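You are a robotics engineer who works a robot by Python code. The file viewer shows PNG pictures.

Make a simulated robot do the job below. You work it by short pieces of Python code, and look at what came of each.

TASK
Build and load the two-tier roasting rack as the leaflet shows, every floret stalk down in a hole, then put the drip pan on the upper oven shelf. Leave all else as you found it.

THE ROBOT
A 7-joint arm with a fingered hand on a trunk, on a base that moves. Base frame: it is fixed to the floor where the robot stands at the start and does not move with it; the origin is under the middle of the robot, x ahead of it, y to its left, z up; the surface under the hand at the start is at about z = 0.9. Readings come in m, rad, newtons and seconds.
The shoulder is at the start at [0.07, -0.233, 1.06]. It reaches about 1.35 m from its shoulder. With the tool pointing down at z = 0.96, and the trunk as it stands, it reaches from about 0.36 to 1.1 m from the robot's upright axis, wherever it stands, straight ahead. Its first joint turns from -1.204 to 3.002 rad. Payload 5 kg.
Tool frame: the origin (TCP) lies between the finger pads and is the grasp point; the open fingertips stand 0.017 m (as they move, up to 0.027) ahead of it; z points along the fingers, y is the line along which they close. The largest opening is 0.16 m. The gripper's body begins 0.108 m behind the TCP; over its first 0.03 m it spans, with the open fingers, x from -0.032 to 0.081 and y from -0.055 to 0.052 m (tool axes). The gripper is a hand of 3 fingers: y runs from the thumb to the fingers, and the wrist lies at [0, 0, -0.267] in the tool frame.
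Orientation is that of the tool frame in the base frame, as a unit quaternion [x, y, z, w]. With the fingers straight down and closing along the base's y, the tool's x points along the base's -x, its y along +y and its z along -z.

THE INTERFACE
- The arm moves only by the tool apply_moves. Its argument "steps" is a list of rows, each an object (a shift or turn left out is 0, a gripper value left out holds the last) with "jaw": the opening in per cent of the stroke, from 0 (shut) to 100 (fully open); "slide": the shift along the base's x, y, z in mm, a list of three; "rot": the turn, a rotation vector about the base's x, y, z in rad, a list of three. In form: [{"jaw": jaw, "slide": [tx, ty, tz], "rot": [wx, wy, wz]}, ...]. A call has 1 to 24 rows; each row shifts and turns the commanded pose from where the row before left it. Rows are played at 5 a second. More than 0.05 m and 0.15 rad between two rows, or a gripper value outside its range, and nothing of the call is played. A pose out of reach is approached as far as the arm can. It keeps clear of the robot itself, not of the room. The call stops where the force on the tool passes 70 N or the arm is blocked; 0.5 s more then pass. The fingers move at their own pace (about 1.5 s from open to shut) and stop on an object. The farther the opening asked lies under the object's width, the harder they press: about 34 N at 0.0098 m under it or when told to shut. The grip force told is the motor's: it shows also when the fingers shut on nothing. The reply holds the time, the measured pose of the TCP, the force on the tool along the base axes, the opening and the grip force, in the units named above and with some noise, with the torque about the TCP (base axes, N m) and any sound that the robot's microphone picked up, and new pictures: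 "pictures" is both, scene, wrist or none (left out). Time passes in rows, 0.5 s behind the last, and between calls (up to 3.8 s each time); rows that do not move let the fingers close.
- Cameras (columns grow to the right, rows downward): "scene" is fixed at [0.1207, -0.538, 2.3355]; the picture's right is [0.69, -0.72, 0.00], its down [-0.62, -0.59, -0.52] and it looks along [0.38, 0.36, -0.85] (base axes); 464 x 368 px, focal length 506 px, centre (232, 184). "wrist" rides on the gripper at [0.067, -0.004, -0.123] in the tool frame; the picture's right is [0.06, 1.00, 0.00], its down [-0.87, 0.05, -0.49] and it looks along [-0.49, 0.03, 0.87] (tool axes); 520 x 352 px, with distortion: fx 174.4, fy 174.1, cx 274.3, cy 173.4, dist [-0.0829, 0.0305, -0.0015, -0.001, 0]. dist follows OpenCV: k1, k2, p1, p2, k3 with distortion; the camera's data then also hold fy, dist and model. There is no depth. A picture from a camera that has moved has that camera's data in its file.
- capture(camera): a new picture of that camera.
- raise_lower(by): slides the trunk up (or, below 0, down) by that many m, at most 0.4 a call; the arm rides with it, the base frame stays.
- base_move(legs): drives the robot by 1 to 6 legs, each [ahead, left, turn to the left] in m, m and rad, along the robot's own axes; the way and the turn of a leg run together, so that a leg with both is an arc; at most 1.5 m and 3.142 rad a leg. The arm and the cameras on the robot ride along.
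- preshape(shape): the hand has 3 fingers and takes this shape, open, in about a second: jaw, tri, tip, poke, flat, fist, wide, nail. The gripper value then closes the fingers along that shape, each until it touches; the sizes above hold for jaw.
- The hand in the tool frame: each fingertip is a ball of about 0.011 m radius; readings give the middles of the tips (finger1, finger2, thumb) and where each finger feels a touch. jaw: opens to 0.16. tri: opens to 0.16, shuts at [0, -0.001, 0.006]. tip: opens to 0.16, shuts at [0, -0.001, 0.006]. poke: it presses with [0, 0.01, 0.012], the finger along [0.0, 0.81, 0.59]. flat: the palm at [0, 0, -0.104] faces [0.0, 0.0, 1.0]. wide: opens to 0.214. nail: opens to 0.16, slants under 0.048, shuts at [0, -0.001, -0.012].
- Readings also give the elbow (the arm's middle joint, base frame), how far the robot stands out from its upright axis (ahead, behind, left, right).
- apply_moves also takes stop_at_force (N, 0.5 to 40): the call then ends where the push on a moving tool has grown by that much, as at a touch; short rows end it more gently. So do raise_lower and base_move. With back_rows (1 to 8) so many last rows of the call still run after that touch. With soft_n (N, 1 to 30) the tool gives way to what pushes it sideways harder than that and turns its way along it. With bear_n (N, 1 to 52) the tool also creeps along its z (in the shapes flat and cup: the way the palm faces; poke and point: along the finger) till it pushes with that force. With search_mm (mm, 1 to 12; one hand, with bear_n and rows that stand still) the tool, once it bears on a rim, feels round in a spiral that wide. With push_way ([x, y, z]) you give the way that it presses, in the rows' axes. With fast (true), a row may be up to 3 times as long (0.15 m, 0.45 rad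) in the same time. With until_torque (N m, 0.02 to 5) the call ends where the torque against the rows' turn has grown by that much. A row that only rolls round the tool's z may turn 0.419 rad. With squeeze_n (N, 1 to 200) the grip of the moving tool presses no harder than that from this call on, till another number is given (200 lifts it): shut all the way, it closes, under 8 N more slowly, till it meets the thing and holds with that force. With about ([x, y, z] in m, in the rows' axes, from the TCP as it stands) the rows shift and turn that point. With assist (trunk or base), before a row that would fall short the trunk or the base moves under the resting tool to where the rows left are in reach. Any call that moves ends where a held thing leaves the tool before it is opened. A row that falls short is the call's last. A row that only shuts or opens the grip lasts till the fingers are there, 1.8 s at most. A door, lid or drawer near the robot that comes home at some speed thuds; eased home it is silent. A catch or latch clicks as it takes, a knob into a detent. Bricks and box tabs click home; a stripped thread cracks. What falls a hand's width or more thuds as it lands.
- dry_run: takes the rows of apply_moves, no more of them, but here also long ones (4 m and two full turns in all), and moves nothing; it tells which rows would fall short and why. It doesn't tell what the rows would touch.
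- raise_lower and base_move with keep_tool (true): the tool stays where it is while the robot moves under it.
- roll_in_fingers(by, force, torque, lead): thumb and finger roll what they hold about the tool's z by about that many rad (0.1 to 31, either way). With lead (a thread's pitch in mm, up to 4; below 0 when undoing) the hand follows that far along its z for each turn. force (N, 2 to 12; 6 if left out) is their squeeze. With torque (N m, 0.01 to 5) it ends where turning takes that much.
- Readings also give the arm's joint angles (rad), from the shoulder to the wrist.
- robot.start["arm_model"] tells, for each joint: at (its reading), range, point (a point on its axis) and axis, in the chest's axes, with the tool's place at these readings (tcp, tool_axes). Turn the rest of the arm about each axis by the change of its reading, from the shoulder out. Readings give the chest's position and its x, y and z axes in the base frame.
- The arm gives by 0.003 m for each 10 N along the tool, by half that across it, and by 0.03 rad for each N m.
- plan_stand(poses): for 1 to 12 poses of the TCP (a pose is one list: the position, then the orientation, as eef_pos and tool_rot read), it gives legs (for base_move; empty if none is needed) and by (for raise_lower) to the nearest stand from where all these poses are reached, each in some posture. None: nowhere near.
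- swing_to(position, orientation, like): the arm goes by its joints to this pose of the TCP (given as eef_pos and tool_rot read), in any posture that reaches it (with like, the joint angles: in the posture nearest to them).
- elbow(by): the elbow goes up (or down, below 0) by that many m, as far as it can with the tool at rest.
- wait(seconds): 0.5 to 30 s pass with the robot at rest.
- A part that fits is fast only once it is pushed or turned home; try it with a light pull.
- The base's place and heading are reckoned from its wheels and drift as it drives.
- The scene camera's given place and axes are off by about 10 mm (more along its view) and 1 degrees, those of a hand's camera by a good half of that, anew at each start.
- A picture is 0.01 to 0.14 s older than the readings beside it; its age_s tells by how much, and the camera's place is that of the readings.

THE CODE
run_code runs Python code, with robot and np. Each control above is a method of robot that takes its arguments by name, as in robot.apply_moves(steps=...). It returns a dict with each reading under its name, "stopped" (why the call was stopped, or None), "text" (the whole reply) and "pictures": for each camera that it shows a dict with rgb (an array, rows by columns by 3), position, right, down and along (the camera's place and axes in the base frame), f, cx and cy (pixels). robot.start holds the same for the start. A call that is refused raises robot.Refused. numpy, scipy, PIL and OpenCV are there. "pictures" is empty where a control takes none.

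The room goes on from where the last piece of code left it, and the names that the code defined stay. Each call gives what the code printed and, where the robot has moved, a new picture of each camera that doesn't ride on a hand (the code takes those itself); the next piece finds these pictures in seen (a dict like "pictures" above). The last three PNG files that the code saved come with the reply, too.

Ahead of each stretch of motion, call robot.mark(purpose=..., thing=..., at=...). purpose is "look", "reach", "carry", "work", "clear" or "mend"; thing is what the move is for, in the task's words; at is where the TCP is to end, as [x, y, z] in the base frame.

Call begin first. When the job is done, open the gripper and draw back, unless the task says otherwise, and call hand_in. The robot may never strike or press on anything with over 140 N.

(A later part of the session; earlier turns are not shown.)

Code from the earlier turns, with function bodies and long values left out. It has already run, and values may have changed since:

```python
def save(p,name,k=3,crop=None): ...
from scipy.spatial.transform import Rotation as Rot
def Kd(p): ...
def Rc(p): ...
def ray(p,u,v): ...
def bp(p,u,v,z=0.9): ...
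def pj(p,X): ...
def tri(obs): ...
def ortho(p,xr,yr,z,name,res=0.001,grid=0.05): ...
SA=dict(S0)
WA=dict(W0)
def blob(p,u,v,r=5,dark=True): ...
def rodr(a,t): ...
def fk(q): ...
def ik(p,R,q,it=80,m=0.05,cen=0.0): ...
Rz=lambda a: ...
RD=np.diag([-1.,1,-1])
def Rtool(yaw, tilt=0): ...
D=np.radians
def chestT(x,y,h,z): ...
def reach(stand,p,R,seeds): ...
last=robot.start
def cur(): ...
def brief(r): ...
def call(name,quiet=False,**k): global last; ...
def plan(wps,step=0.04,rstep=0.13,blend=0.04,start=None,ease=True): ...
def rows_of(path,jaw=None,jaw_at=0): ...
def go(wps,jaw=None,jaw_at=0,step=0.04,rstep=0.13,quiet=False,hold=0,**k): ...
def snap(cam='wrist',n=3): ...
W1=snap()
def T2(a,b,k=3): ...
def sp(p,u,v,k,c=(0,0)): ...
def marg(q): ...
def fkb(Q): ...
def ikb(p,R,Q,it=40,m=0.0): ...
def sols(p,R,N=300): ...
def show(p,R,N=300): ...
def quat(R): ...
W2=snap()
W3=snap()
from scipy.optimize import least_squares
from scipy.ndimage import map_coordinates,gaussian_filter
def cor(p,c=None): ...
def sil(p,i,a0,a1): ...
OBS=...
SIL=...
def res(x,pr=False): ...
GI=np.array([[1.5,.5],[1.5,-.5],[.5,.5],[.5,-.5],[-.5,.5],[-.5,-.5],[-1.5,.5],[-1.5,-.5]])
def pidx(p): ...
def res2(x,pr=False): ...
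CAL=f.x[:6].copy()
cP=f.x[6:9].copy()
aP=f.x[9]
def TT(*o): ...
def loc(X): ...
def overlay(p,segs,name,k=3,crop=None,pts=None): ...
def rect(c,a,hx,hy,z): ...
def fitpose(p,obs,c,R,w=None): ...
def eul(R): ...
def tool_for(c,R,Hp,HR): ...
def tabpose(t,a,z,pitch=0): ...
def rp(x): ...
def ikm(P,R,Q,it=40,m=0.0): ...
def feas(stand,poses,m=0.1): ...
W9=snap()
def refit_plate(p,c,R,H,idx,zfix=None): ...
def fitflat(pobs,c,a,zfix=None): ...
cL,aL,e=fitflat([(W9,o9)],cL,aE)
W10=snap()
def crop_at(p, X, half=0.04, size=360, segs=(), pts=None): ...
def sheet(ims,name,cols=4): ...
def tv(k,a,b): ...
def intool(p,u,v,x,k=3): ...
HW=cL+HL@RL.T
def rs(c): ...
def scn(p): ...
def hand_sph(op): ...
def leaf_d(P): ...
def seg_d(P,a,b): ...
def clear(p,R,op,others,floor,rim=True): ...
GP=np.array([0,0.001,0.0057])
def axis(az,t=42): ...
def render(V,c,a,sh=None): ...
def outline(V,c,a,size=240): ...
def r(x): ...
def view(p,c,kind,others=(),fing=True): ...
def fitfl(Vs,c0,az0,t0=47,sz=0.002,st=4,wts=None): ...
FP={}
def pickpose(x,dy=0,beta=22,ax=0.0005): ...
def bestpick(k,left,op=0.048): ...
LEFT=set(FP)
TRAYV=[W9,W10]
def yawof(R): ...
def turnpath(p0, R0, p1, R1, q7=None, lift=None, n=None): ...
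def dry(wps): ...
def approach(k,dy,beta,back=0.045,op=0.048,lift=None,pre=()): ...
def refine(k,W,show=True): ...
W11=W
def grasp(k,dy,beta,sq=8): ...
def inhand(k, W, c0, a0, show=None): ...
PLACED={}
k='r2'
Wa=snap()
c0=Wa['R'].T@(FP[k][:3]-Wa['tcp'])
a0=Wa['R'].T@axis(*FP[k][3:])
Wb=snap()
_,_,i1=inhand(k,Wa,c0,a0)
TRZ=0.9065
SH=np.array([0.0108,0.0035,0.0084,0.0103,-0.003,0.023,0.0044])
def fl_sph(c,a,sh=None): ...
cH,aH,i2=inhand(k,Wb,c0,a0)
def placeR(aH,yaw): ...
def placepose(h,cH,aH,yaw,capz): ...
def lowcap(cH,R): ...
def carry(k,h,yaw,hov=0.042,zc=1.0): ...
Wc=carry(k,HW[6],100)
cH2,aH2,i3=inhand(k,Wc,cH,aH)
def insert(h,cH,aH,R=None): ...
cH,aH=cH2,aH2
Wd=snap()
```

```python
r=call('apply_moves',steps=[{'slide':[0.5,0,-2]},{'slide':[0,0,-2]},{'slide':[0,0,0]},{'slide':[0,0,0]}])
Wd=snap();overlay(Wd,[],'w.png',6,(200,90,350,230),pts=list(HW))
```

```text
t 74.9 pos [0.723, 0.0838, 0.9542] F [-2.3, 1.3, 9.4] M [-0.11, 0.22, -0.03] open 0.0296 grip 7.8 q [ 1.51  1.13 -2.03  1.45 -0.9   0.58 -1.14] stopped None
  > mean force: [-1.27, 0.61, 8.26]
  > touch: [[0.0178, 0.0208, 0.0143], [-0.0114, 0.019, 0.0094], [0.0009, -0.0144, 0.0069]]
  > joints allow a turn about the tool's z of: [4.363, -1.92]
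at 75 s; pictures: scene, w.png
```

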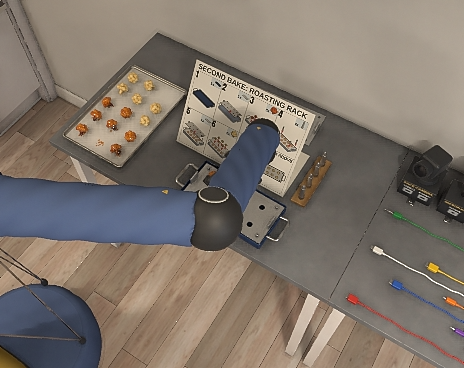

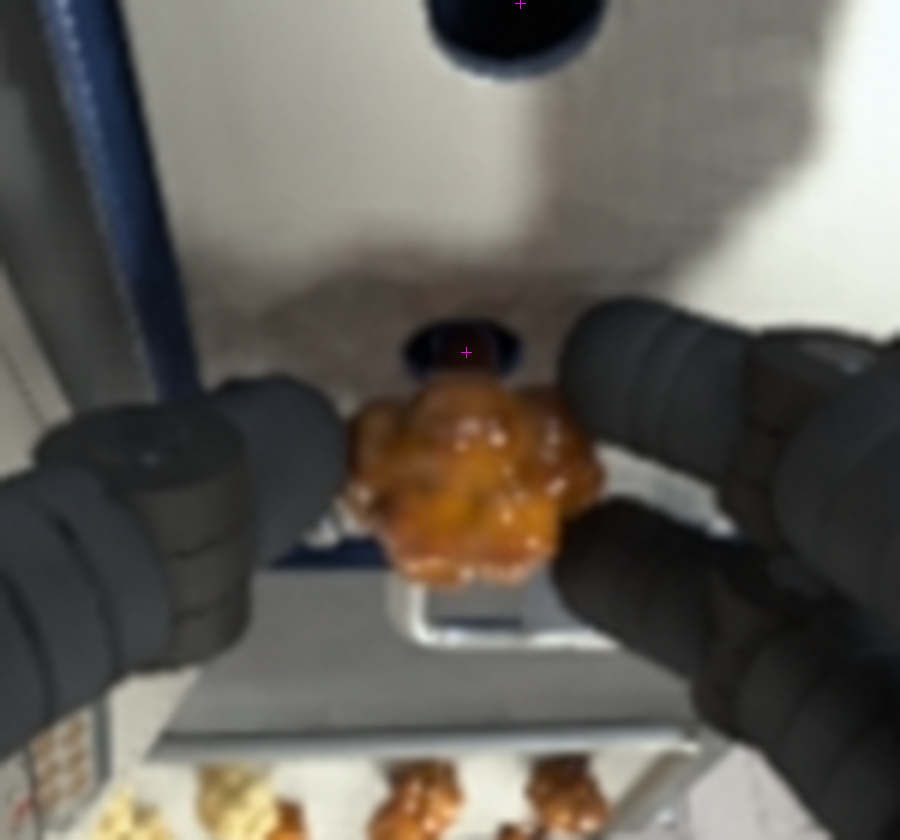

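```python
p,R=cur();print('finger bottoms',(p+np.array(last['fingertips'])@R.T)[:,2]-0.011)
def release(k,h,up=0.045,op=27,dz=0.0):
    p,R=cur()
    robot.mark(purpose='clear',thing=('glazed' if k[0]=='r' else 'plain')+' floret',at=[float(v) for v in p+[0,0,up]])
    call('apply_moves',quiet=True,steps=[{'slide':[0,0,dz],'jaw':op},{'jaw':op},{'jaw':op}])
    p,R=cur()
    go([(p-R[:,2]*0.012+[0,0,0.01],None),(p-R[:,2]*0.015+[0,0,up-0.012],None)],step=0.025)
    PLACED[k]=h+[0,0,0.011]
    return snap()
We=release('r2',HW[6],dz=3.5)
overlay(We,[],'w.png',4,(150,20,400,230),pts=list(HW))
```

```text
finger bottoms [0.9318 0.9489 0.9369]
t 77.2 pos [0.7268, 0.0755, 1.0006] F [0.6, 0.0, 0.1] M [-0.02, -0.01, 0.0] open 0.0421 grip 0.0 q [ 1.57  1.16 -2.01  1.49 -0.98  0.58 -1.15] stopped None
  > joints allow a turn about the tool's z of: [4.189, -1.92]
at 77 s; pictures: scene, w.png
```

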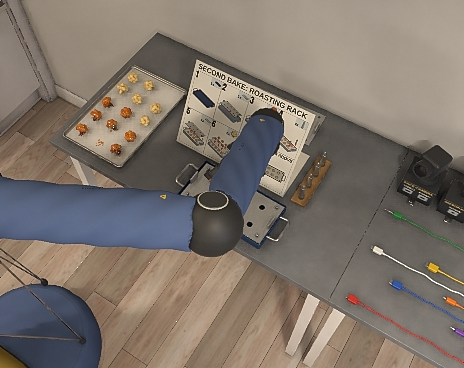

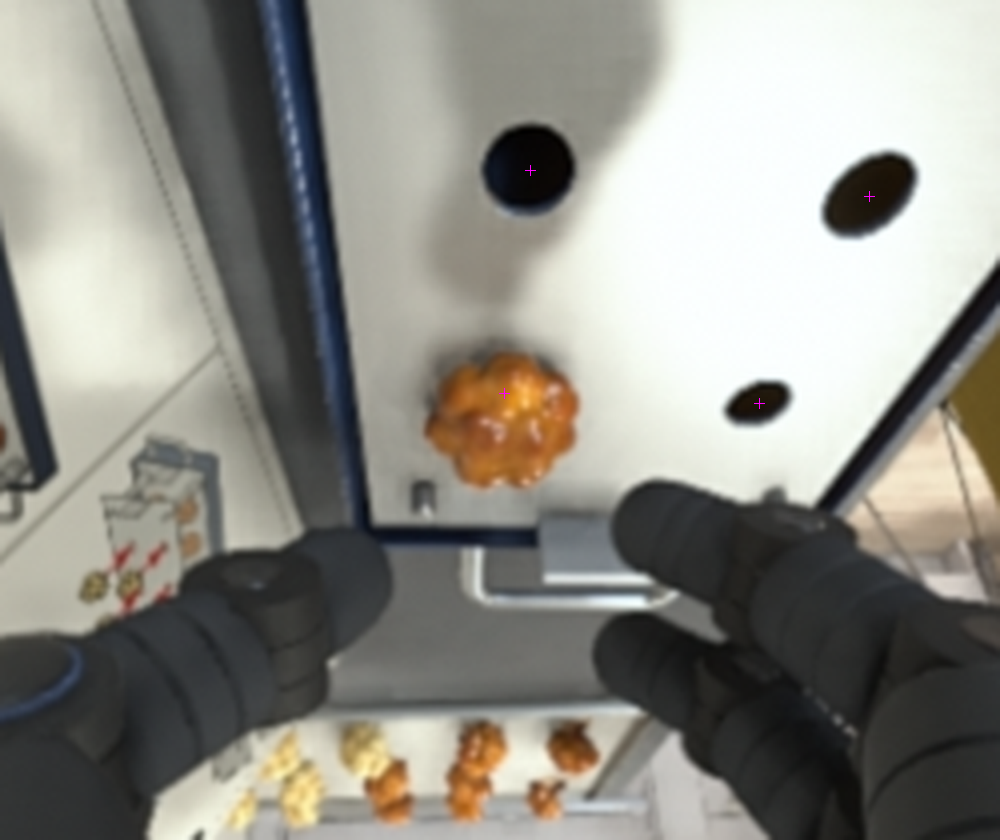

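```python
def hole_edge(p,X,rad=0.0085):
    # centre of the hole's top rim, from an ortho patch
    pc=cor(p);g=np.linspace(-0.016,0.016,65);gx,gy=np.meshgrid(g,g)
    uv=pj(pc,np.c_[X[0]+gx.ravel(),X[1]+gy.ravel(),np.full(gx.size,X[2])])
    if uv[:,0].min()<1 or uv[:,1].min()<1 or uv[:,0].max()>518 or uv[:,1].max()>350:return None
    im=map_coordinates(np.asarray(p['rgb'],float).mean(2),[uv[:,1],uv[:,0]],order=1).reshape(65,65)
    ring=im[(np.hypot(gx,gy)>0.013)];bg=np.median(ring)
    if ring.min()<0.55*bg: return None
    m=np.clip((0.8*bg-im)/(0.3*bg),0,1)
    if m.sum()<300:return None
    c=np.array([X[0]+(m*gx).sum()/m.sum(),X[1]+(m*gy).sum()/m.sum(),X[2]])
    return pj(pc,c)[0],np.sqrt(m.sum()/np.pi)*0.0005
G2=[]
for p in (W9,Wc,Wd,We):
    for i in range(8):
        if i==6 and p is not W9 and p is not Wc: continue
        h=hole_edge(p,HW[i])
        if h: G2.append((p,i,h[0]));print(i,np.round(h[0]-pj(cor(p),HW[i])[0],1),round(h[1],4),end=' | ')
    print()
G1=[]
H1=cP+np.c_[GI*[0.0605,0.0726],np.zeros(8)]@Rz(aP).T
for p,i,uv in OBS:
    h=hole_edge(p,H1[i])
    if h:G1.append((p,i,h[0]))
PL=[WA,W1,W2,W3,W9,Wc,Wd,We]
def res3(x,zt,pr=False):
    c=x[:6];pa,pb,rt=x[6:9];dp=x[17:].reshape(-1,6);r=[]
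    for G,(cx,cy,cz,a) in ((G1,x[9:13]),(G2,x[13:17])):
        H=np.array([cx,cy,cz])+np.c_[GI*[pa,pb],np.zeros(8)]@Rz(a).T
        for p,i,uv in G: r+=list((pj(cor(p,c+dp[pidx(p)]),H[i])[0]-uv)/0.2)
    n=len(r)
    for p,C,pts in SIL[:3]:
        pc=cor(p,c);v=C-pc['position'];d=np.linalg.norm(v)
        for uv in pts: r.append((np.arccos(ray(pc,*uv)@v/d)-np.arcsin(rt/d))*174/2)
    if pr: print(np.round(np.abs(np.array(r[:n])*0.2).max(),2),np.round(np.array(r[n:])*2,1));print(dp)
    return np.r_[r,c[:3]/0.005,c[3:]/0.01,(dp/[3e-4,3e-4,3e-4,0.002,0.002,0.002]).ravel(),(x[15]-0.9315)/zt]
for zt in (1,0.0004):
    f=least_squares(res3,np.r_[CAL,0.0605,0.0726,0.0105,cP,aP,cL,aL,np.zeros(48)],args=(zt,),x_scale=0.001)
    res3(f.x,zt,True);print(f.x[:17],f.cost)
```

```text
0 [-0.1 -0.1] 0.0089 | 1 [0.2 0.3] 0.0091 | 2 [-0.1 -0. ] 0.0089 | 3 [-0.   0.2] 0.0092 | 5 [-0.1  0.2] 0.0092 | 7 [-0.2  0.1] 0.0092 | 
4 [0.6 0.9] 0.0092 | 5 [1.  1.1] 0.0095 | 6 [-0.1  0.8] 0.0093 | 7 [0.4 1.1] 0.0094 | 
4 [-0.2 -0.2] 0.0091 | 5 [-0.3  0.1] 0.0094 | 
4 [-0.2  0.1] 0.0092 | 5 [-0.2  0.3] 0.0094 | 7 [-0.2  0.3] 0.0092 | 
0.32 [ 0.7  1.   0.6  0.5  0.4  0.5  0.9 -0.6 -0.5 -0.7 -0.8 -0.6 -0.6 -0.4  0.2  0.2  0.1 -0.1 -0.2 -0.5  0.2]
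[[-0.      0.0001  0.      0.0003  0.0001  0.0004]
 [ 0.      0.0001  0.      0.0009 -0.0006  0.0008]
 [ 0.0001  0.      0.     -0.     -0.0015  0.0004]
 [ 0.0001 -0.0001  0.     -0.0008  0.0003 -0.002 ]
 [-0.      0.0001 -0.0001  0.      0.0019 -0.0007]
 [-0.0002 -0.0003  0.0002 -0.0012  0.0006  0.0015]
 [ 0.0001  0.0002 -0.0001  0.0006 -0.001  -0.0003]
 [ 0.0001  0.0001 -0.0001  0.0003 -0.0008 -0.0005]]
[-0.0004 -0.0001 -0.0028 -0.0016 -0.0043 -0.0002  0.0604  0.0726  0.0102  0.9589 -0.2634  0.9234  0.2089  0.6981 -0.009   0.9288 -1.4021] 11.172334333596421
0.3 [ 0.4  0.4 -0.2 -0.1  0.1  0.7  1.9  0.7  0.2 -0.6 -1.  -1.1 -1.  -0.6  1.8  1.2  0.4 -0.4 -0.9 -1.3 -0.6]
[[ 0.      0.     -0.      0.     -0.0004  0.0006]
 [ 0.0001  0.0001  0.      0.0012 -0.0011  0.0008]
 [ 0.0001 -0.      0.     -0.     -0.0015  0.0005]
 [ 0.0001 -0.0001 -0.     -0.0014  0.0006 -0.002 ]
 [-0.0002  0.0001 -0.0001  0.0001  0.003  -0.0004]
 [-0.0002 -0.0002  0.0002 -0.0006  0.0007  0.0013]
 [ 0.0001  0.0002 -0.      0.0011 -0.001  -0.0004]
 [ 0.0001  0.0002 -0.      0.0009 -0.0007 -0.0007]]
[-0.0005  0.0013 -0.0053 -0.0015 -0.004  -0.0009  0.0606  0.0728  0.0096  0.9596 -0.2634  0.9256  0.2083  0.6985 -0.0103  0.9311 -1.4032] 14.463678563890264
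at 77 s; pictures: none, as the robot has not moved
```

```python
f=least_squares(res3,np.r_[CAL,0.0605,0.0726,0.0105,cP,aP,cL,aL,np.zeros(48)],args=(0.0007,),x_scale=0.001)
print(f.x[:17]);CAL=f.x[:6].copy();HL=np.c_[GI*f.x[6:8],np.zeros(8)];cL=f.x[13:16].copy();aL=f.x[16];RL=Rz(aL);HW=cL+HL@RL.T
PLACED['r2']=HW[6]+[0,0,0.011]
def lowcap(cH,R):
    T=np.array(last['fingertips']);return max(0.012,0.0135-((T-cH)@R.T)[:,2].min())
ZC=0.9255
def fitfl(Vs,c0,az0,t0=45,sz=0.001,st=4,wts=None):
    wts=wts or [1]*len(Vs)
    def r(x):
        a=axis(x[3],x[4])
        return np.concatenate([(wt*V['w']*(render(V,x[:3],a)-V['m'])).ravel() for V,wt in zip(Vs,wts)]+[[(x[2]-ZC)/sz*3,(x[4]-t0)/st*3]])
    f=least_squares(r,np.r_[c0,az0,t0],x_scale=[1e-3]*3+[5,5],max_nfev=20);return f.x,f.cost
for k in ('r1','r3','r4','r5','r6','r7','r8'):
    oth=[FP[j][:3] for j in FP if j!=k]
    x,c=fitfl([view(p,FP[k][:3],k[0],oth) for p in (W11,W10,W9)],FP[k][:3],FP[k][3],wts=[1.2,1,0.4],sz=0.004);print(k,FP[k],x);FP[k]=x
def pickpose(x,dy=0,beta=22,ax=0.0):
    R=Rtool(D(x[3]+180+dy),-D(beta));p=x[:3]+ax*axis(x[3],x[4])-R@GP
    low=(p+np.array([[0.015,0.03,0.006],[-0.015,0.03,0.006]])@R.T)[:,2].min()-0.011
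    p[2]+=max(0,TRZ+0.002-low);return p,R
for k in ('r1','r4','r5','r7'): print(k,bestpick(k,LEFT))
```

```text
[-0.0005  0.001  -0.0047 -0.0015 -0.004  -0.0007  0.0606  0.0727  0.0097  0.9594 -0.2634  0.9251  0.2084  0.6984 -0.01    0.9306 -1.4029]
r1 [   0.5789    0.4209    0.9253 -102.0844   47.4815] [   0.5805    0.423     0.9238 -103.3034   45.2575]
r3 [   0.5559    0.5732    0.9252 -152.3677   50.6074] [   0.5552    0.5734    0.9271 -153.8151   46.3653]
r4 [ 0.6467  0.4232  0.9211 50.5906 49.9505] [ 0.6462  0.4229  0.9247 48.3683 46.7252]
r5 [  0.6385   0.5166   0.9213 -99.2727  49.467 ] [   0.6384    0.5162    0.9242 -100.4318   45.9842]
r6 [   0.628     0.5845    0.9251 -174.7575   41.2223] [   0.6285    0.5854    0.9266 -172.3874   44.5499]
r7 [ 0.7016  0.5108  0.9256 71.823  47.6415] [ 0.7044  0.5143  0.9248 64.9175 46.0288]
r8 [  0.6848   0.6024   0.9254 -56.7732  46.8045] [  0.6874   0.6054   0.9264 -55.6223  45.0056]
r1 (3.08, -24, 22, {'floor': 4, 'leaf': 147, 'nb': 6, 'rim': 12})
r4 (-0.66, 12, 15, {'floor': 5, 'leaf': 96, 'nb': 3, 'rim': 1})
r5 (1.6, 30, 22, {'floor': 4, 'leaf': 222, 'nb': 4, 'rim': 66})
r7 (3.34, -12, 15, {'floor': 5, 'leaf': 134, 'nb': 6, 'rim': 65})
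at 77 s; pictures: none, as the robot has not moved
```

```python
def pathleaf(wps,op=0.05):
    S=hand_sph(op);return min((leaf_d(p+S[:,:3]@R.T)-S[:,3]).min() for p,R,s in plan(wps,0.03,0.15))
def approach(k,dy,beta,back=0.045,op=0.048,lift=1.02,pre=()):
    p,R=pickpose(FP[k],dy,beta);pp=p-R[:,2]*back
    p0,R0=cur()
    if pre: p0,R0=pre[-1]
    wps=list(pre)+turnpath(p0,R0,pp-R[:,2]*0.02+[0,0,0.005],R,last['joint angles'][6],lift)+[(pp,R)]
    t=dry(wps);lf=pathleaf(wps)
    if 'every row is in reach' not in t or lf<0.012: raise Exception('approach: %s leaf %.3f'%(t,lf))
    robot.mark(purpose='reach',thing=('glazed' if k[0]=='r' else 'plain')+' floret',at=[float(v) for v in p])
    r=go(wps,jaw=op/0.16*100,jaw_at=len(pre),step=0.045,rstep=0.14)
    if r['stopped']: raise Exception('stopped')
    W=snap();TRAYV.append(W);return W
def refine(k,W):
    oth=[FP[j][:3] for j in LEFT if j!=k]
    Vs=[view(p,FP[k][:3],k[0],oth) for p in (W,W10,W11)]
    x,c=fitfl(Vs,FP[k][:3],FP[k][3],wts=[2,0.6,0.4]);print(k,FP[k],'->',x,round(c,1))
    d=np.linalg.norm(x[:3]-FP[k][:3]);da=abs(x[3]-FP[k][3]);FP[k]=x
    im=outline(Vs[0],x[:3],axis(x[3],x[4]),360)
    if d>0.006 or da>25: sheet([im],'c.png',1);raise Exception('refine jumped')
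    return im
def grasp(k,dy,beta,sq=8,Rfix=None):
    p,R=pickpose(FP[k],dy,beta)
    print('clear',clear(p,R,last['opening'],[FP[j][:3] for j in LEFT if j!=k],TRZ))
    r=go([(p,R)],step=0.018,quiet=True)
    e=p-cur()[0]
    if r['wrist_force'][2]>3: e[2]=max(e[2],0)+0.0015;print('touch',r['wrist_force'])
    rows=[{'slide':[float(v) for v in e*1000],'jaw':0}] if np.linalg.norm(e)>0.0012 else []
    r=call('apply_moves',steps=rows+[{'jaw':0}]*4,squeeze_n=sq)
    if not 0.02<r['opening']<0.04: raise Exception('odd grip')
    W=snap();c0=W['R'].T@(FP[k][:3]-W['tcp']);a0=W['R'].T@axis(*FP[k][3:])
    return W,c0,a0
def placeclear(h,cH,aH,yaw,others):
    R=placeR(aH,yaw);p,R=placepose(h,cH,aH,yaw,lowcap(cH,R))
    S=hand_sph(0.042);P=p+S[:,:3]@R.T;r=S[:,3]
    o={'leaf':(leaf_d(P)-r).min(),'nb':min([(np.linalg.norm(P-c,axis=1)-r).min()-0.019 for c in others]+[1]),'obs':min((seg_d(P,a,b)-r).min()-rr for a,b,rr in OBST)}
    return {k:round(v*1000) for k,v in o.items()}
def mkobst(c,R,pin=0.014):
    L=lambda x,y,z:c+R@[x,y,z]
    return [(L(sx*.132,sy*.058,0),L(sx*.132,sy*.058,pin),0.004) for sx in(1,-1) for sy in(1,-1)]+[(L(sx*.147,-.02,z),L(sx*.147,.02,z),0.002) for sx in(1,-1) for z in(0.012,0.025)]
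OBST=mkobst(cL,RL)
def bestyaw(h,cH,aH,others,yaws=range(-20,131,10)):
    y0=np.degrees(yawof(cur()[1]));b=[]
    for y in yaws:
        c=placeclear(h,cH,aH,y,others);b.append((min(c['leaf']-15,c['nb'],c['obs'],6)-0.01*abs((y-y0+180)%360-180),y,c))
    return max(b,key=lambda t:t[0])[1:]
def carry(k,h,yaw,hov=0.042,zc=1.0):
    p,R=placepose(h,cH,aH,yaw,hov);p0,R0=cur()
    top=max(zc,p[2]+0.025);p1=p0+[0,0,0.055]
    wps=[(p0+[0,0,0.03],R0)]+turnpath(p1,R0,np.array([p[0],p[1],top]),R,last['joint angles'][6],top+0.02)+[(p,R)]
    t=dry(wps);lf=pathleaf(wps)
    if 'every row is in reach' not in t or lf<0.008: raise Exception('carry: %s leaf %.3f'%(t,lf))
    robot.mark(purpose='carry',thing=('glazed' if k[0]=='r' else 'plain')+' floret',at=[float(v) for v in p-[0,0,hov-0.02]])
    r=go(wps,step=0.045,rstep=0.14)
    if r['stopped']: raise Exception('stopped')
    return snap()
def fetch(k,dy,beta,h,yaw=None,op=0.048,others=None,W=None):
    global cH,aH,Wc,KCUR,HCUR
    W=W or approach(k,dy,beta,op=op);i0=refine(k,W)
    Wa,c0,a0=grasp(k,dy,beta);LEFT.discard(k);KCUR=k;HCUR=h
    cH,aH,i1=inhand(k,Wa,c0,a0);sheet([i0,i1],'c.png',2)
    oth=list(PLACED.values()) if others is None else others
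    if yaw is None: yaw,c=bestyaw(h,cH,aH,oth);print('yaw',yaw,c)
    Wc=carry(k,h,yaw);hover(k,h,[i0,i1])
def hover(k,h,ims=()):
    global cH,aH
    cH,aH,i2=inhand(k,Wc,cH,aH);sheet(list(ims)+[i2],'c.png',len(ims)+1)
    he=hole_edge(Wc,h)
    if he: print('hole seen off by',bp(cor(Wc),*he[0],h[2])-h)
    overlay(Wc,[[h,h+[0,0,0.04]]],'w.png',4,(150,20,400,230),pts=[h,Wc['tcp']+Wc['R']@(cH+aH*SH[5])])
fetch('r1',-18,22,HW[7])
```

```text
t 79.9 pos [0.5897, 0.4384, 0.972] F [0.3, 0.1, 0.4] M [-0.03, 0.01, 0.02] open 0.0466 grip 0.1 q [ 1.64  0.31 -2.13  1.71 -1.36  0.19  0.53] stopped None
  > joints allow a turn about the tool's z of: [2.443, -3.665]
r1 [   0.5805    0.423     0.9238 -103.3034   45.2575] -> [   0.5805    0.4246    0.9255 -100.9721   49.1935] 109.3
clear {'floor': 2, 'leaf': 152, 'nb': 0, 'rim': 11}
t 82.6 pos [0.5832, 0.4277, 0.9305] F [-0.3, 0.3, -0.6] M [0.0, 0.04, 0.0] open 0.0289 grip 8.2 q [ 1.62  0.28 -2.22  1.7  -1.27  0.16  0.52] stopped None
  > mean force: [-0.1, -0.04, 0.09]
  > touch: [[0.0142, 0.0173, 0.0099], [-0.0095, 0.0129, 0.0073], [0.0002, -0.0186, 0.007]]
  > joints allow a turn about the tool's z of: [2.443, -3.491]
in hand: cap [0.0019 0.0003 0.0055] axis [ 0.471  -0.2712  0.8394] tip [ 0.0128 -0.006   0.0248] gamma 29.3 was [0.0018 0.0009 0.0062] [ 0.4224 -0.2311  0.8764]
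yaw 60 {'leaf': 116, 'nb': 19, 'obs': 12}
t 86.0 pos [0.6507, 0.0715, 0.9793] F [-0.3, -0.7, -0.1] M [0.0, 0.02, 0.0] open 0.027 grip 7.2 q [ 1.71  1.35 -2.22  1.78 -0.72  0.39 -0.39] stopped None
  > touch: [[0.0146, 0.0171, 0.0093], [-0.0079, 0.0136, 0.0071], [0.0017, -0.0181, 0.0061]]
  > joints allow a turn about the tool's z of: [3.316, -2.618]
in hand: cap [0.0029 0.0033 0.0055] axis [ 0.4471 -0.2901  0.8462] tip [ 0.0132 -0.0033  0.025 ] gamma 27.8 was [0.0019 0.0003 0.0055] [ 0.471  -0.2712  0.8394]
hole seen off by [-0.0006  0.      0.    ]
at 86 s; pictures: scene, c.png, w.png
```

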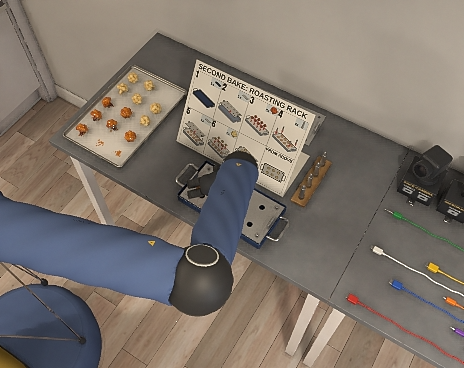

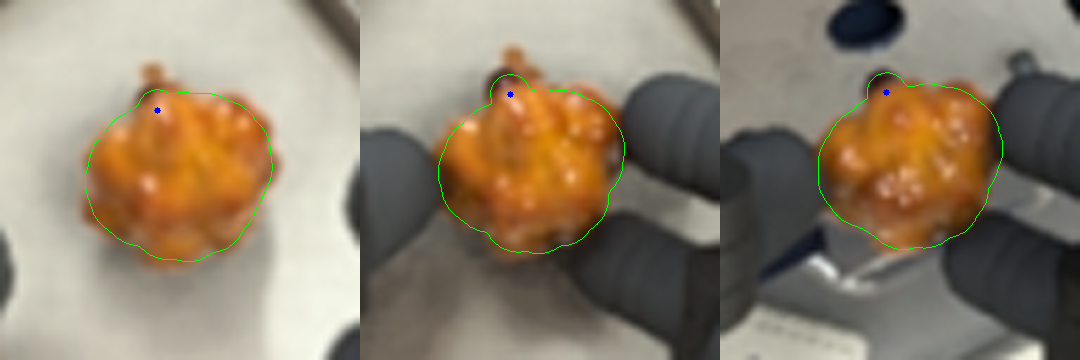

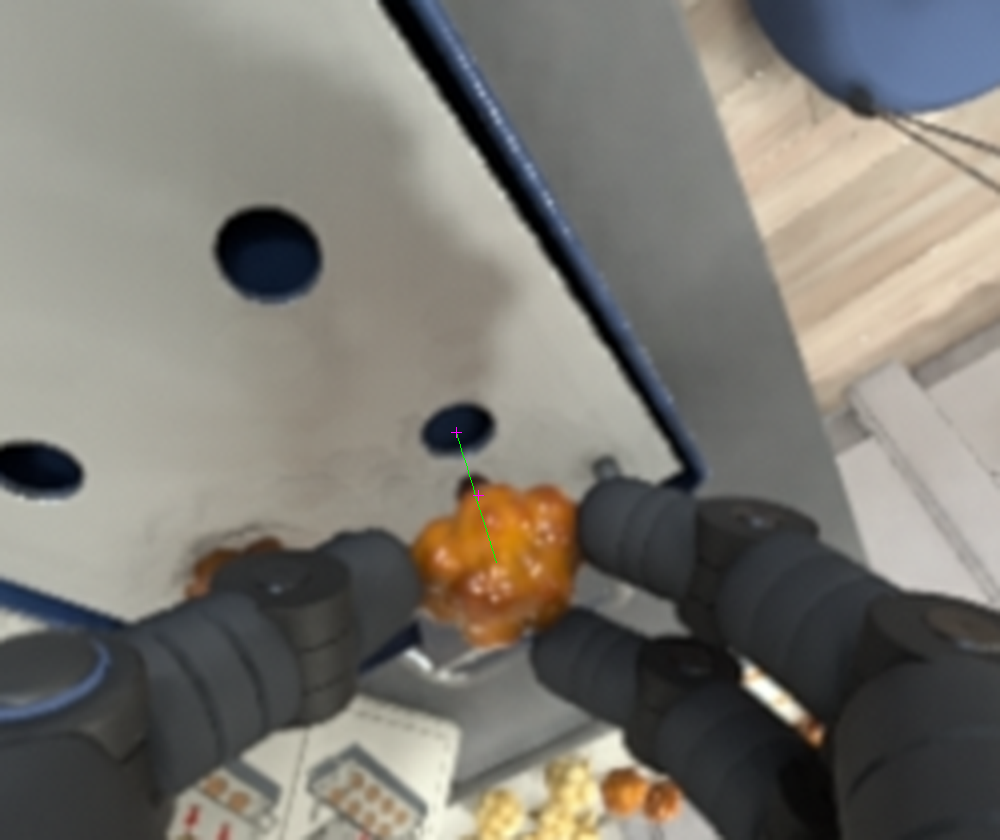

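```python
def put(k,h,shift=(0,0,0),Rn=None):
    p0,R0=cur();R=R0 if Rn is None else Rn
    cz=lowcap(cH,R);ref=cH+aH*0.02+np.array(shift)
    p=h-R@ref;p[2]=h[2]+cz-(R@cH)[2]
    pm=p.copy();pm[2]=min(p0[2],h[2]+0.034-(R@cH)[2])
    r=go([(pm,R),(p,R)],step=0.006,stop_at_force=5,quiet=True)
    e=cur()[0]-p;print('cap over plate %.4f'%cz,'left',e,'F',r['wrist_force'])
    W=snap();im=overlay(W,[],None,3,(200,90,350,230),pts=[h])
    if e[2]>0.003 or cz+e[2]>0.0245: sheet([im],'p.png',1);raise Exception('not in')
    W2=release(k,h);sheet([im,overlay(W2,[],None,3,(200,50,350,190),pts=[h+[0,0,0.011]])],'p.png',2)
put('r1',HW[7],shift=(0,-0.0007,0))
for k in ('r4','r5','r7'): print(k,bestpick(k,LEFT))
for dy in (0,12,24,36): print(dy,clear(*pickpose(FP['r4'],dy,22),0.047,[FP[j][:3] for j in LEFT if j!='r4'],TRZ))
```

```text
cap over plate 0.0191 left [ 0.0001 -0.0001  0.0012] F [1.4, 0.1, 1.8]
t 90.9 pos [0.6504, 0.0628, 0.9993] F [0.2, -0.8, 0.4] M [0.0, -0.01, 0.04] open 0.0429 grip 0.1 q [ 1.72  1.39 -2.17  1.79 -0.79  0.4  -0.4 ] stopped None
  > joints allow a turn about the tool's z of: [3.316, -2.618]
r4 (2.6, 30, 22, {'floor': 4, 'leaf': 89, 'nb': 14, 'rim': 6})
r5 (1.6, 30, 22, {'floor': 4, 'leaf': 222, 'nb': 4, 'rim': 66})
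r7 (3.34, -12, 15, {'floor': 5, 'leaf': 134, 'nb': 6, 'rim': 65})
0 {'floor': 2, 'leaf': 103, 'nb': 25, 'rim': -2}
12 {'floor': 2, 'leaf': 95, 'nb': 20, 'rim': 0}
24 {'floor': 2, 'leaf': 90, 'nb': 17, 'rim': 4}
36 {'floor': 2, 'leaf': 89, 'nb': 14, 'rim': 9}
at 91 s; pictures: scene, p.png
```

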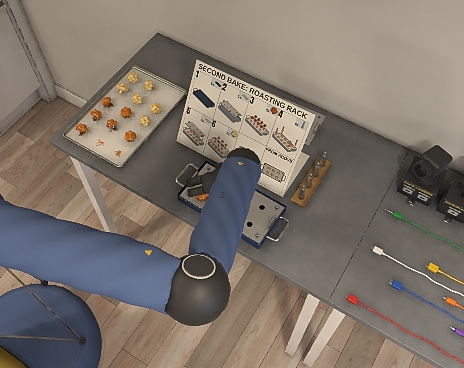

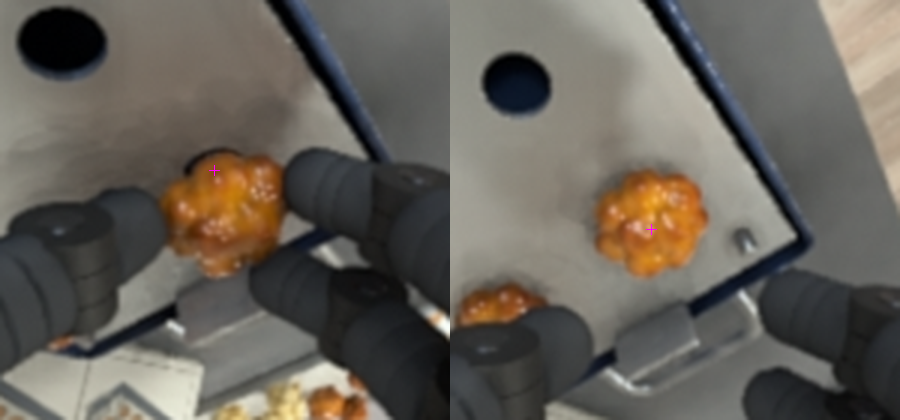

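```python
fetch('r4',22,22,HW[4])
```

```text
WARNING no turn found
t 96.8 pos [0.6385, 0.4058, 0.9753] F [0.2, 0.0, 0.6] M [0.01, 0.02, -0.01] open 0.0471 grip 0.2 q [ 0.92  0.87 -1.15  1.99 -1.23 -0.39  3.  ] stopped None
  > joints allow a turn about the tool's z of: [0.0, -6.109]
r4 [ 0.6462  0.4229  0.9247 48.3683 46.7252] -> [ 0.6448  0.4234  0.9258 52.661  44.8639] 69.0
clear {'floor': 3, 'leaf': 91, 'nb': 17, 'rim': 6}
t 100.3 pos [0.6432, 0.421, 0.9309] F [-0.4, -0.6, -0.1] M [0.0, -0.03, 0.0] open 0.0268 grip 5.2 q [ 0.89  0.83 -1.17  1.9  -1.18 -0.39  2.86] stopped None
  > mean force: [-0.02, -0.14, 0.26]
  > touch: [[0.0086, 0.0161, 0.0065], [-0.0124, 0.0168, 0.0089], [-0.0008, -0.0177, 0.0095]]
  > joints allow a turn about the tool's z of: [0.175, -5.934]
in hand: cap [-0.0002 -0.0007  0.0051] axis [0.3896 0.3111 0.8668] tip [0.0087 0.0064 0.0251] gamma 24.2 was [0.0006 0.0009 0.0057] [0.3391 0.2619 0.9036]
yaw 130 {'leaf': 65, 'nb': 30, 'obs': 76}
t 108.0 pos [0.7286, 0.0225, 0.9767] F [-0.5, -0.3, -0.4] M [0.02, 0.01, -0.01] open 0.0259 grip 7.9 q [ 1.68  1.24 -2.2   1.54 -0.77  0.5  -1.69] stopped None
  > touch: [[0.0093, 0.0151, 0.0071], [-0.0105, 0.017, 0.0094], [0.0003, -0.0161, 0.01]]
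  > joints allow a turn about the tool's z of: [4.887, -1.396]
in hand: cap [ 0.0005 -0.0009  0.0052] axis [0.4141 0.3279 0.8491] tip [0.01   0.0067 0.0248] gamma 26.0 was [-0.0002 -0.0007  0.0051] [0.3896 0.3111 0.8668]
at 108 s; pictures: scene, c.png, w.png
```

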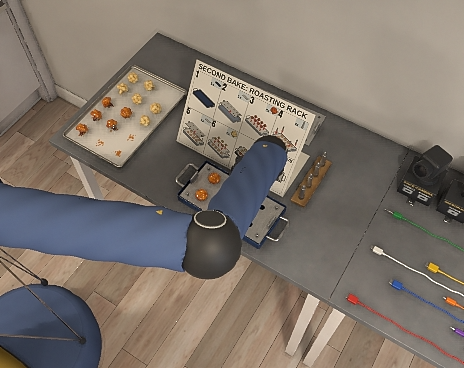

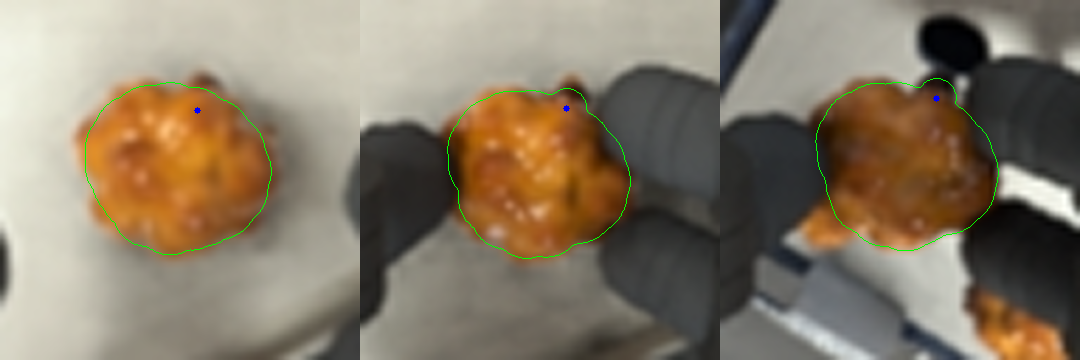

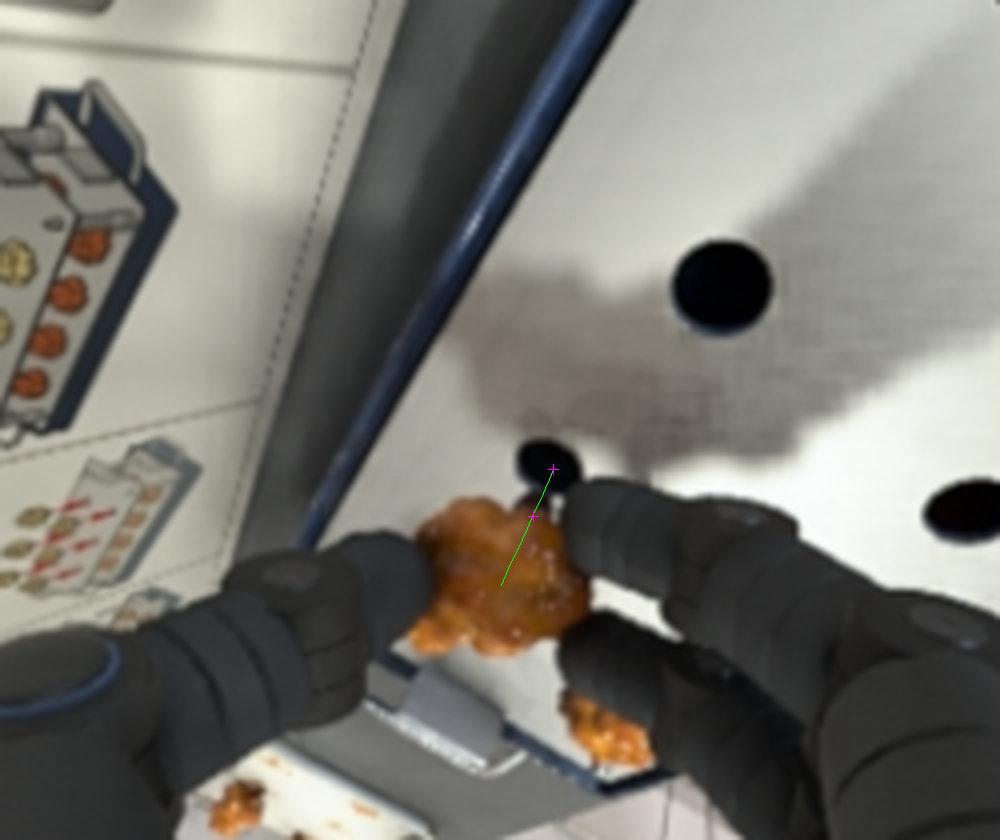

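```python
def placeR(aH,yaw,cap=None,want=0.019,tmax=18):
    cap=cH if cap is None else cap
    ax=np.cross(aH,[0,0,1.]);s=np.linalg.norm(ax);Q=Rot.from_rotvec(ax/s*np.arctan2(s,aH[2])).as_matrix()
    R=Rz(D(yaw))@RD@Q;T=np.array(last['fingertips'])-cap
    for _ in range(40):
        if lowcap(cap,R)<=want or -(R@aH)[2]<np.cos(D(tmax)):break
        V=T@R.T;v=V[np.argmin(V[:,2])];a=np.cross(v,[0,0,1.]);R=Rot.from_rotvec(a/np.linalg.norm(a)*D(1)).as_matrix()@R
    return R
def placepose(h,cH,aH,yaw,capz):
    R=placeR(aH,yaw,cH);p=h-R@(cH+aH*0.019);p[2]=h[2]+capz-(R@cH)[2];return p,R
def put(k,h,shift=(0,0,0),Rn=None):
    p0,R0=cur();R=R0 if Rn is None else Rn
    cz=lowcap(cH,R);ref=cH+aH*0.019+np.array(shift)
    p=h-R@ref;p[2]=h[2]+cz-(R@cH)[2]
    pm=p.copy();pm[2]=h[2]+0.034-(R@cH)[2]
    if Rn is not None: go([(pm+[0,0,0.002],R)],step=0.01,rstep=0.1,quiet=True)
    r=go([(pm,R),(p,R)],step=0.006,stop_at_force=5,quiet=True)
    e=cur()[0]-p;print('cap over plate %.4f'%cz,'lean %.0f'%np.degrees(np.arccos(-(R@aH)[2])),'left',e,'F',r['wrist_force'])
    W=snap();im=overlay(W,[],None,3,(200,90,350,230),pts=[h])
    if e[2]>0.003 or cz+e[2]>0.0235: sheet([im],'p.png',1);raise Exception('not in')
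    W2=release(k,h);PLACED[k]=h+[0,0,0.008];sheet([im,overlay(W2,[],None,3,(200,50,350,190),pts=[h+[0,0,0.008]])],'p.png',2)
Rn=placeR(aH,130);print(lowcap(cH,Rn),np.degrees(np.arccos(-(Rn@aH)[2])),placeclear(HW[4],cH,aH,130,list(PLACED.values())))
put('r4',HW[4]+[-0.0005,-0.001,0],Rn=Rn)
for k in ('r5','r7'):
    for dy in (-24,-12,0,12,24): print(k,dy,clear(*pickpose(FP[k],dy,22),0.047,[FP[j][:3] for j in LEFT if j!=k],TRZ))
```

```text
0.019478451641913613 18.999999999999897 {'leaf': 52, 'nb': 21, 'obs': 67}
cap over plate 0.0195 lean 19 left [-0.0005  0.001   0.0009] F [-0.2, 0.5, -0.9]
t 113.3 pos [0.7303, 0.0257, 1.0026] F [0.1, 0.1, 0.0] M [-0.02, 0.01, 0.02] open 0.0426 grip 0.1 q [ 1.71  1.14 -2.11  1.56 -1.11  0.32 -1.61] stopped None
  > joints allow a turn about the tool's z of: [4.712, -1.396]
r5 -24 {'floor': 2, 'leaf': 188, 'nb': 1, 'rim': 51}
r5 -12 {'floor': 2, 'leaf': 198, 'nb': -3, 'rim': 55}
r5 0 {'floor': 2, 'leaf': 207, 'nb': -6, 'rim': 61}
r5 12 {'floor': 2, 'leaf': 214, 'nb': -4, 'rim': 68}
r5 24 {'floor': 2, 'leaf': 221, 'nb': 1, 'rim': 69}
r7 -24 {'floor': 2, 'leaf': 133, 'nb': 2, 'rim': 61}
r7 -12 {'floor': 2, 'leaf': 130, 'nb': 4, 'rim': 62}
r7 0 {'floor': 2, 'leaf': 132, 'nb': -2, 'rim': 65}
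r7 12 {'floor': 2, 'leaf': 135, 'nb': -5, 'rim': 71}
r7 24 {'floor': 2, 'leaf': 132, 'nb': -5, 'rim': 78}
at 113 s; pictures: scene, p.png
```

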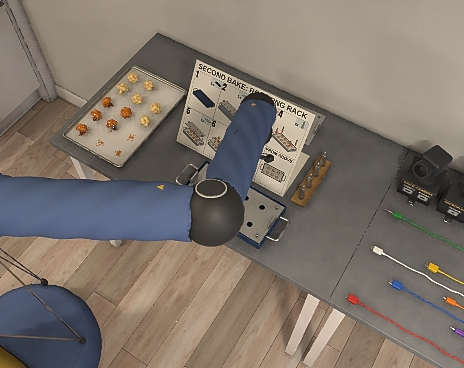

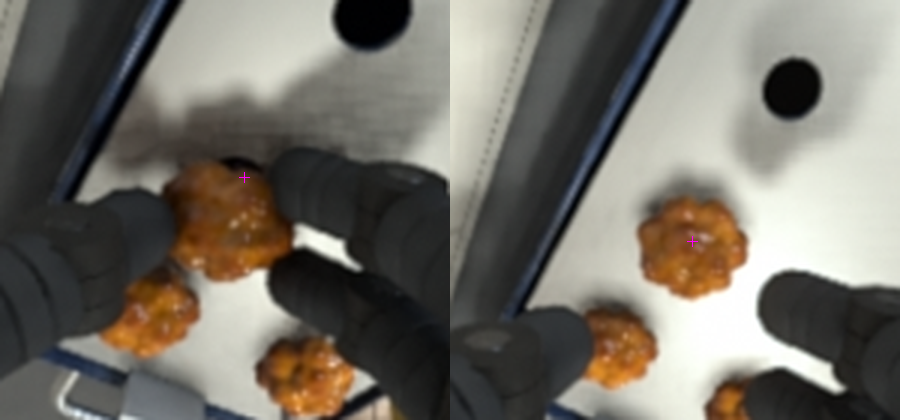

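```python
def turnpath(p0,R0,p1,R1,q7=None,lift=None,n=8):
    y0,y1=yawof(R0),yawof(R1);d=(y1-y0+np.pi)%(2*np.pi)-np.pi
    A0=Rz(-y0)@R0;A1=Rz(-y1)@R1;rv=Rot.from_matrix(A1@A0.T).as_rotvec()
    def mk(d):
        out=[]
        for s in np.arange(1,n+1)/n:
            p=p0*(1-s)+p1*s
            if lift and s<1: p=p+[0,0,max(0,lift-max(p0[2],p1[2]))*np.sin(np.pi*s)**0.7]
            out.append((p,Rz(y0+d*s)@Rot.from_rotvec(rv*s).as_matrix()@A0))
        return out
    if q7 is None: return mk(d)
    c=np.array(last['chest position']);Rb=np.array(last['chest axes']).T;res=[]
    for dd in (d,d-2*np.pi*np.sign(d)):
        q=np.array(last['joint angles'],float);emax=0;w=mk(dd);m7=0
        for p,R in w:
            q,e=ik(Rb.T@(p-c),Rb.T@R,q,it=60,m=0.02,cen=0.05);emax=max(emax,e);m7=max(m7,abs(q[6]))
        res.append((100*max(0,emax-0.002)+0.1*abs(dd)+2*max(0,m7-2.8),emax,m7,dd,w))
    b=min(res,key=lambda t:t[0])
    if b[1]>0.002: print('turn doubtful',[np.round(t[:4],3) for t in res])
    return b[4]
fetch('r5',-27,20,HW[5])
```

```text
t 117.1 pos [0.6525, 0.5301, 0.9739] F [-0.4, -0.1, -0.6] M [0.0, -0.03, 0.01] open 0.0484 grip 0.1 q [ 1.67  0.14 -2.22  1.46 -1.25  0.36  0.56] stopped None
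  > joints allow a turn about the tool's z of: [2.443, -3.665]
r5 [   0.6384    0.5162    0.9242 -100.4318   45.9842] -> [   0.6362    0.5152    0.9258 -102.64     46.208 ] 83.4
clear {'floor': 3, 'leaf': 182, 'nb': 0, 'rim': 51}
t 120.5 pos [0.6377, 0.5159, 0.93] F [0.0, -0.5, -0.2] M [-0.02, 0.03, 0.01] open 0.0299 grip 5.5 q [ 1.61  0.16 -2.22  1.46 -1.22  0.3   0.6 ] stopped None
  > mean force: [-0.04, -0.22, -0.12]
  > touch: [[0.012, 0.0167, 0.0094], [-0.009, 0.0133, 0.0062], [-0.0005, -0.0174, 0.0029]]
  > joints allow a turn about the tool's z of: [2.443, -3.665]
in hand: cap [0.0001 0.0016 0.0038] axis [ 0.3399 -0.3536  0.8714] tip [ 0.0079 -0.0066  0.0238] gamma 21.3 was [-0.0001  0.0008  0.0044] [ 0.3669 -0.3243  0.8719]
yaw 60 {'leaf': 120, 'nb': 9, 'obs': 58}
t 124.6 pos [0.6563, 0.0147, 0.9746] F [-0.4, -0.3, 0.3] M [0.01, 0.03, 0.01] open 0.0281 grip 6.0 q [ 1.72  1.36 -2.19  1.75 -0.87  0.28 -0.47] stopped None
  > touch: [[0.0126, 0.015, 0.0099], [-0.0092, 0.0133, 0.0059], [-0.0008, -0.0182, 0.0025]]
  > joints allow a turn about the tool's z of: [3.491, -2.443]
in hand: cap [-0.0003  0.0013  0.0035] axis [ 0.3859 -0.4114  0.8258] tip [ 0.0086 -0.0081  0.0225] gamma 25.0 was [0.0001 0.0016 0.0038] [ 0.3399 -0.3536  0.8714]
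at 125 s; pictures: scene, c.png, w.png
```

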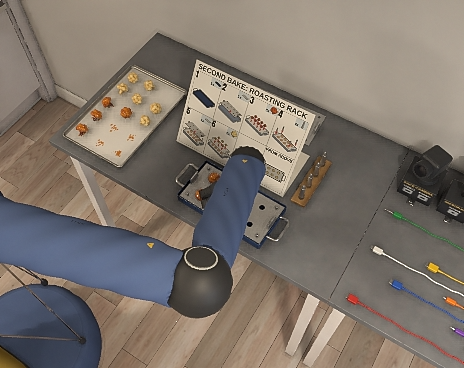

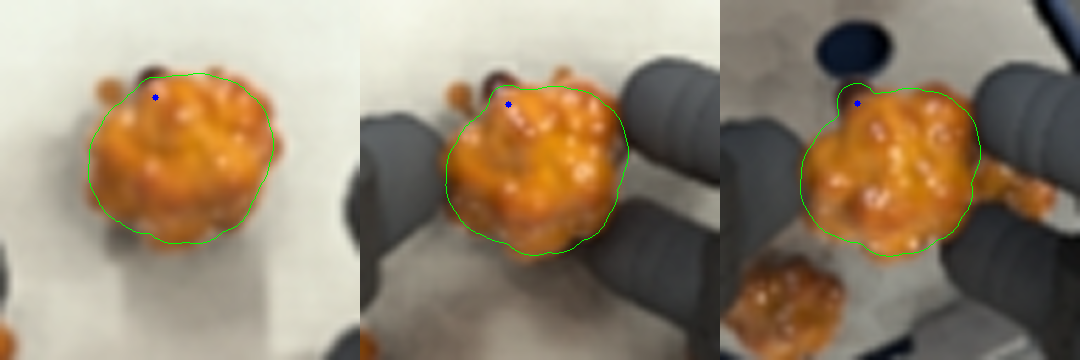

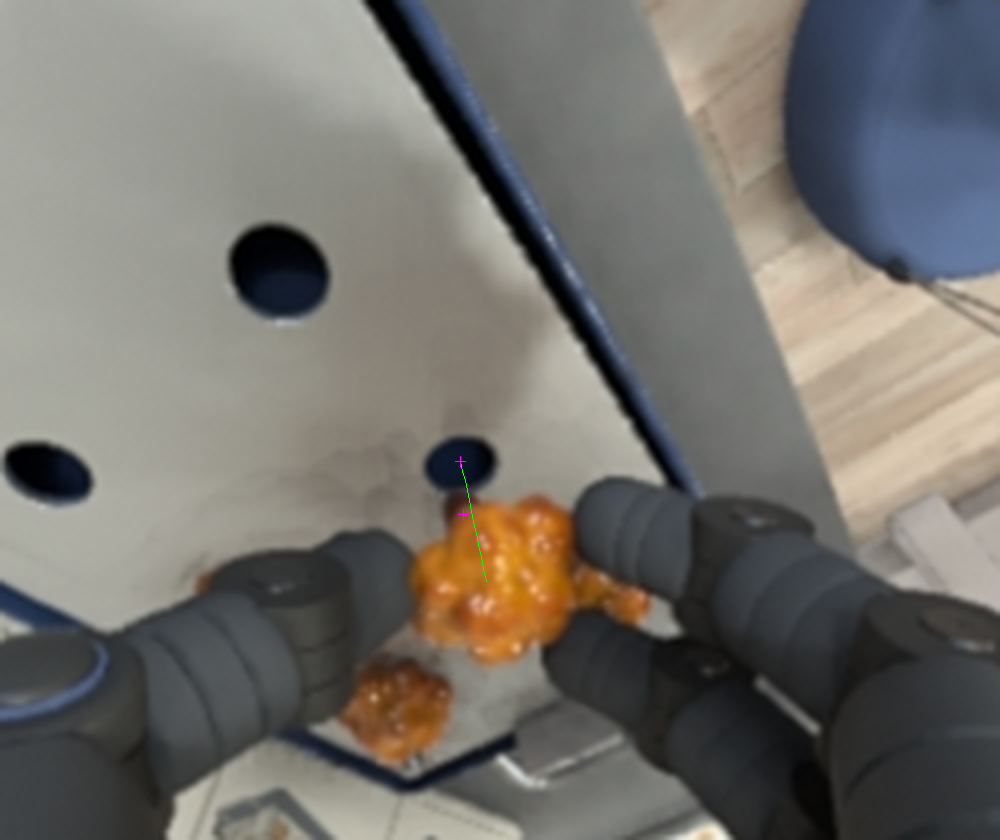

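```python
put('r5',HW[5],shift=(0,-0.0005,0))
print([ (dy,clear(*pickpose(FP['r7'],dy,22),0.047,[FP[j][:3] for j in LEFT if j!='r7'],TRZ)) for dy in (-24,-12,0)])
fetch('r7',-15,22,HW[2])
```

```text
cap over plate 0.0200 lean 14 left [-0.0005  0.0003  0.0005] F [0.3, -0.5, 2.3]
t 129.4 pos [0.6531, 0.0086, 1.0002] F [-0.4, -0.2, -0.8] M [0.02, -0.02, -0.01] open 0.0422 grip 0.1 q [ 1.82  1.41 -2.19  1.79 -0.96  0.3  -0.47] stopped None
  > joints allow a turn about the tool's z of: [3.491, -2.443]
[(-24, {'floor': 2, 'leaf': 133, 'nb': 2, 'rim': 61}), (-12, {'floor': 2, 'leaf': 130, 'nb': 4, 'rim': 62}), (0, {'floor': 2, 'leaf': 132, 'nb': 6, 'rim': 65})]
t 134.6 pos [0.6925, 0.4996, 0.9733] F [-0.1, 0.2, 0.1] M [-0.03, 0.04, 0.01] open 0.0461 grip 0.1 q [ 1.67  0.6  -2.15  1.92 -0.73 -0.32 -2.6 ] stopped None
  > joints allow a turn about the tool's z of: [5.76, -0.524]
r7 [ 0.7044  0.5143  0.9248 64.9175 46.0288] -> [ 0.7018  0.514   0.9259 61.8995 48.1231] 71.1
clear {'floor': 3, 'leaf': 132, 'nb': 3, 'rim': 62}
t 137.8 pos [0.6998, 0.5129, 0.9308] F [0.5, -0.4, 0.3] M [0.02, 0.0, 0.02] open 0.0292 grip 5.6 q [ 1.6   0.56 -2.16  1.86 -0.68 -0.35 -2.58] stopped None
  > mean force: [-0.09, 0.04, 0.24]
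  > touch: [[0.012, 0.0179, 0.0088], [-0.01, 0.0134, 0.007], [0.0005, -0.0182, 0.0075]]
  > joints allow a turn about the tool's z of: [5.934, -0.524]
in hand: cap [0.0005 0.0006 0.0049] axis [ 0.4807 -0.1677  0.8607] tip [ 0.0116 -0.0032  0.0247] gamma 29.2 was [0.0002 0.0008 0.0054] [ 0.411  -0.1863  0.8924]
yaw 130 {'leaf': 33, 'nb': 20, 'obs': 54}
t 141.7 pos [0.7421, -0.0349, 0.9762] F [0.4, 0.4, -1.0] M [-0.03, 0.02, -0.01] open 0.0282 grip 5.5 q [ 1.62  0.87 -2.29  1.03 -1.37  0.77 -2.02] stopped None
  > touch: [[0.0115, 0.0181, 0.0099], [-0.0105, 0.0127, 0.0076], [0.0009, -0.0183, 0.0067]]
  > joints allow a turn about the tool's z of: [5.061, -1.047]
in hand: cap [-0.0017  0.0014  0.0046] axis [ 0.4576 -0.2122  0.8634] tip [ 0.0089 -0.0035  0.0245] gamma 27.9 was [0.0005 0.0006 0.0049] [ 0.4807 -0.1677  0.8607]
at 142 s; pictures: scene, p.png, c.png, w.png
```

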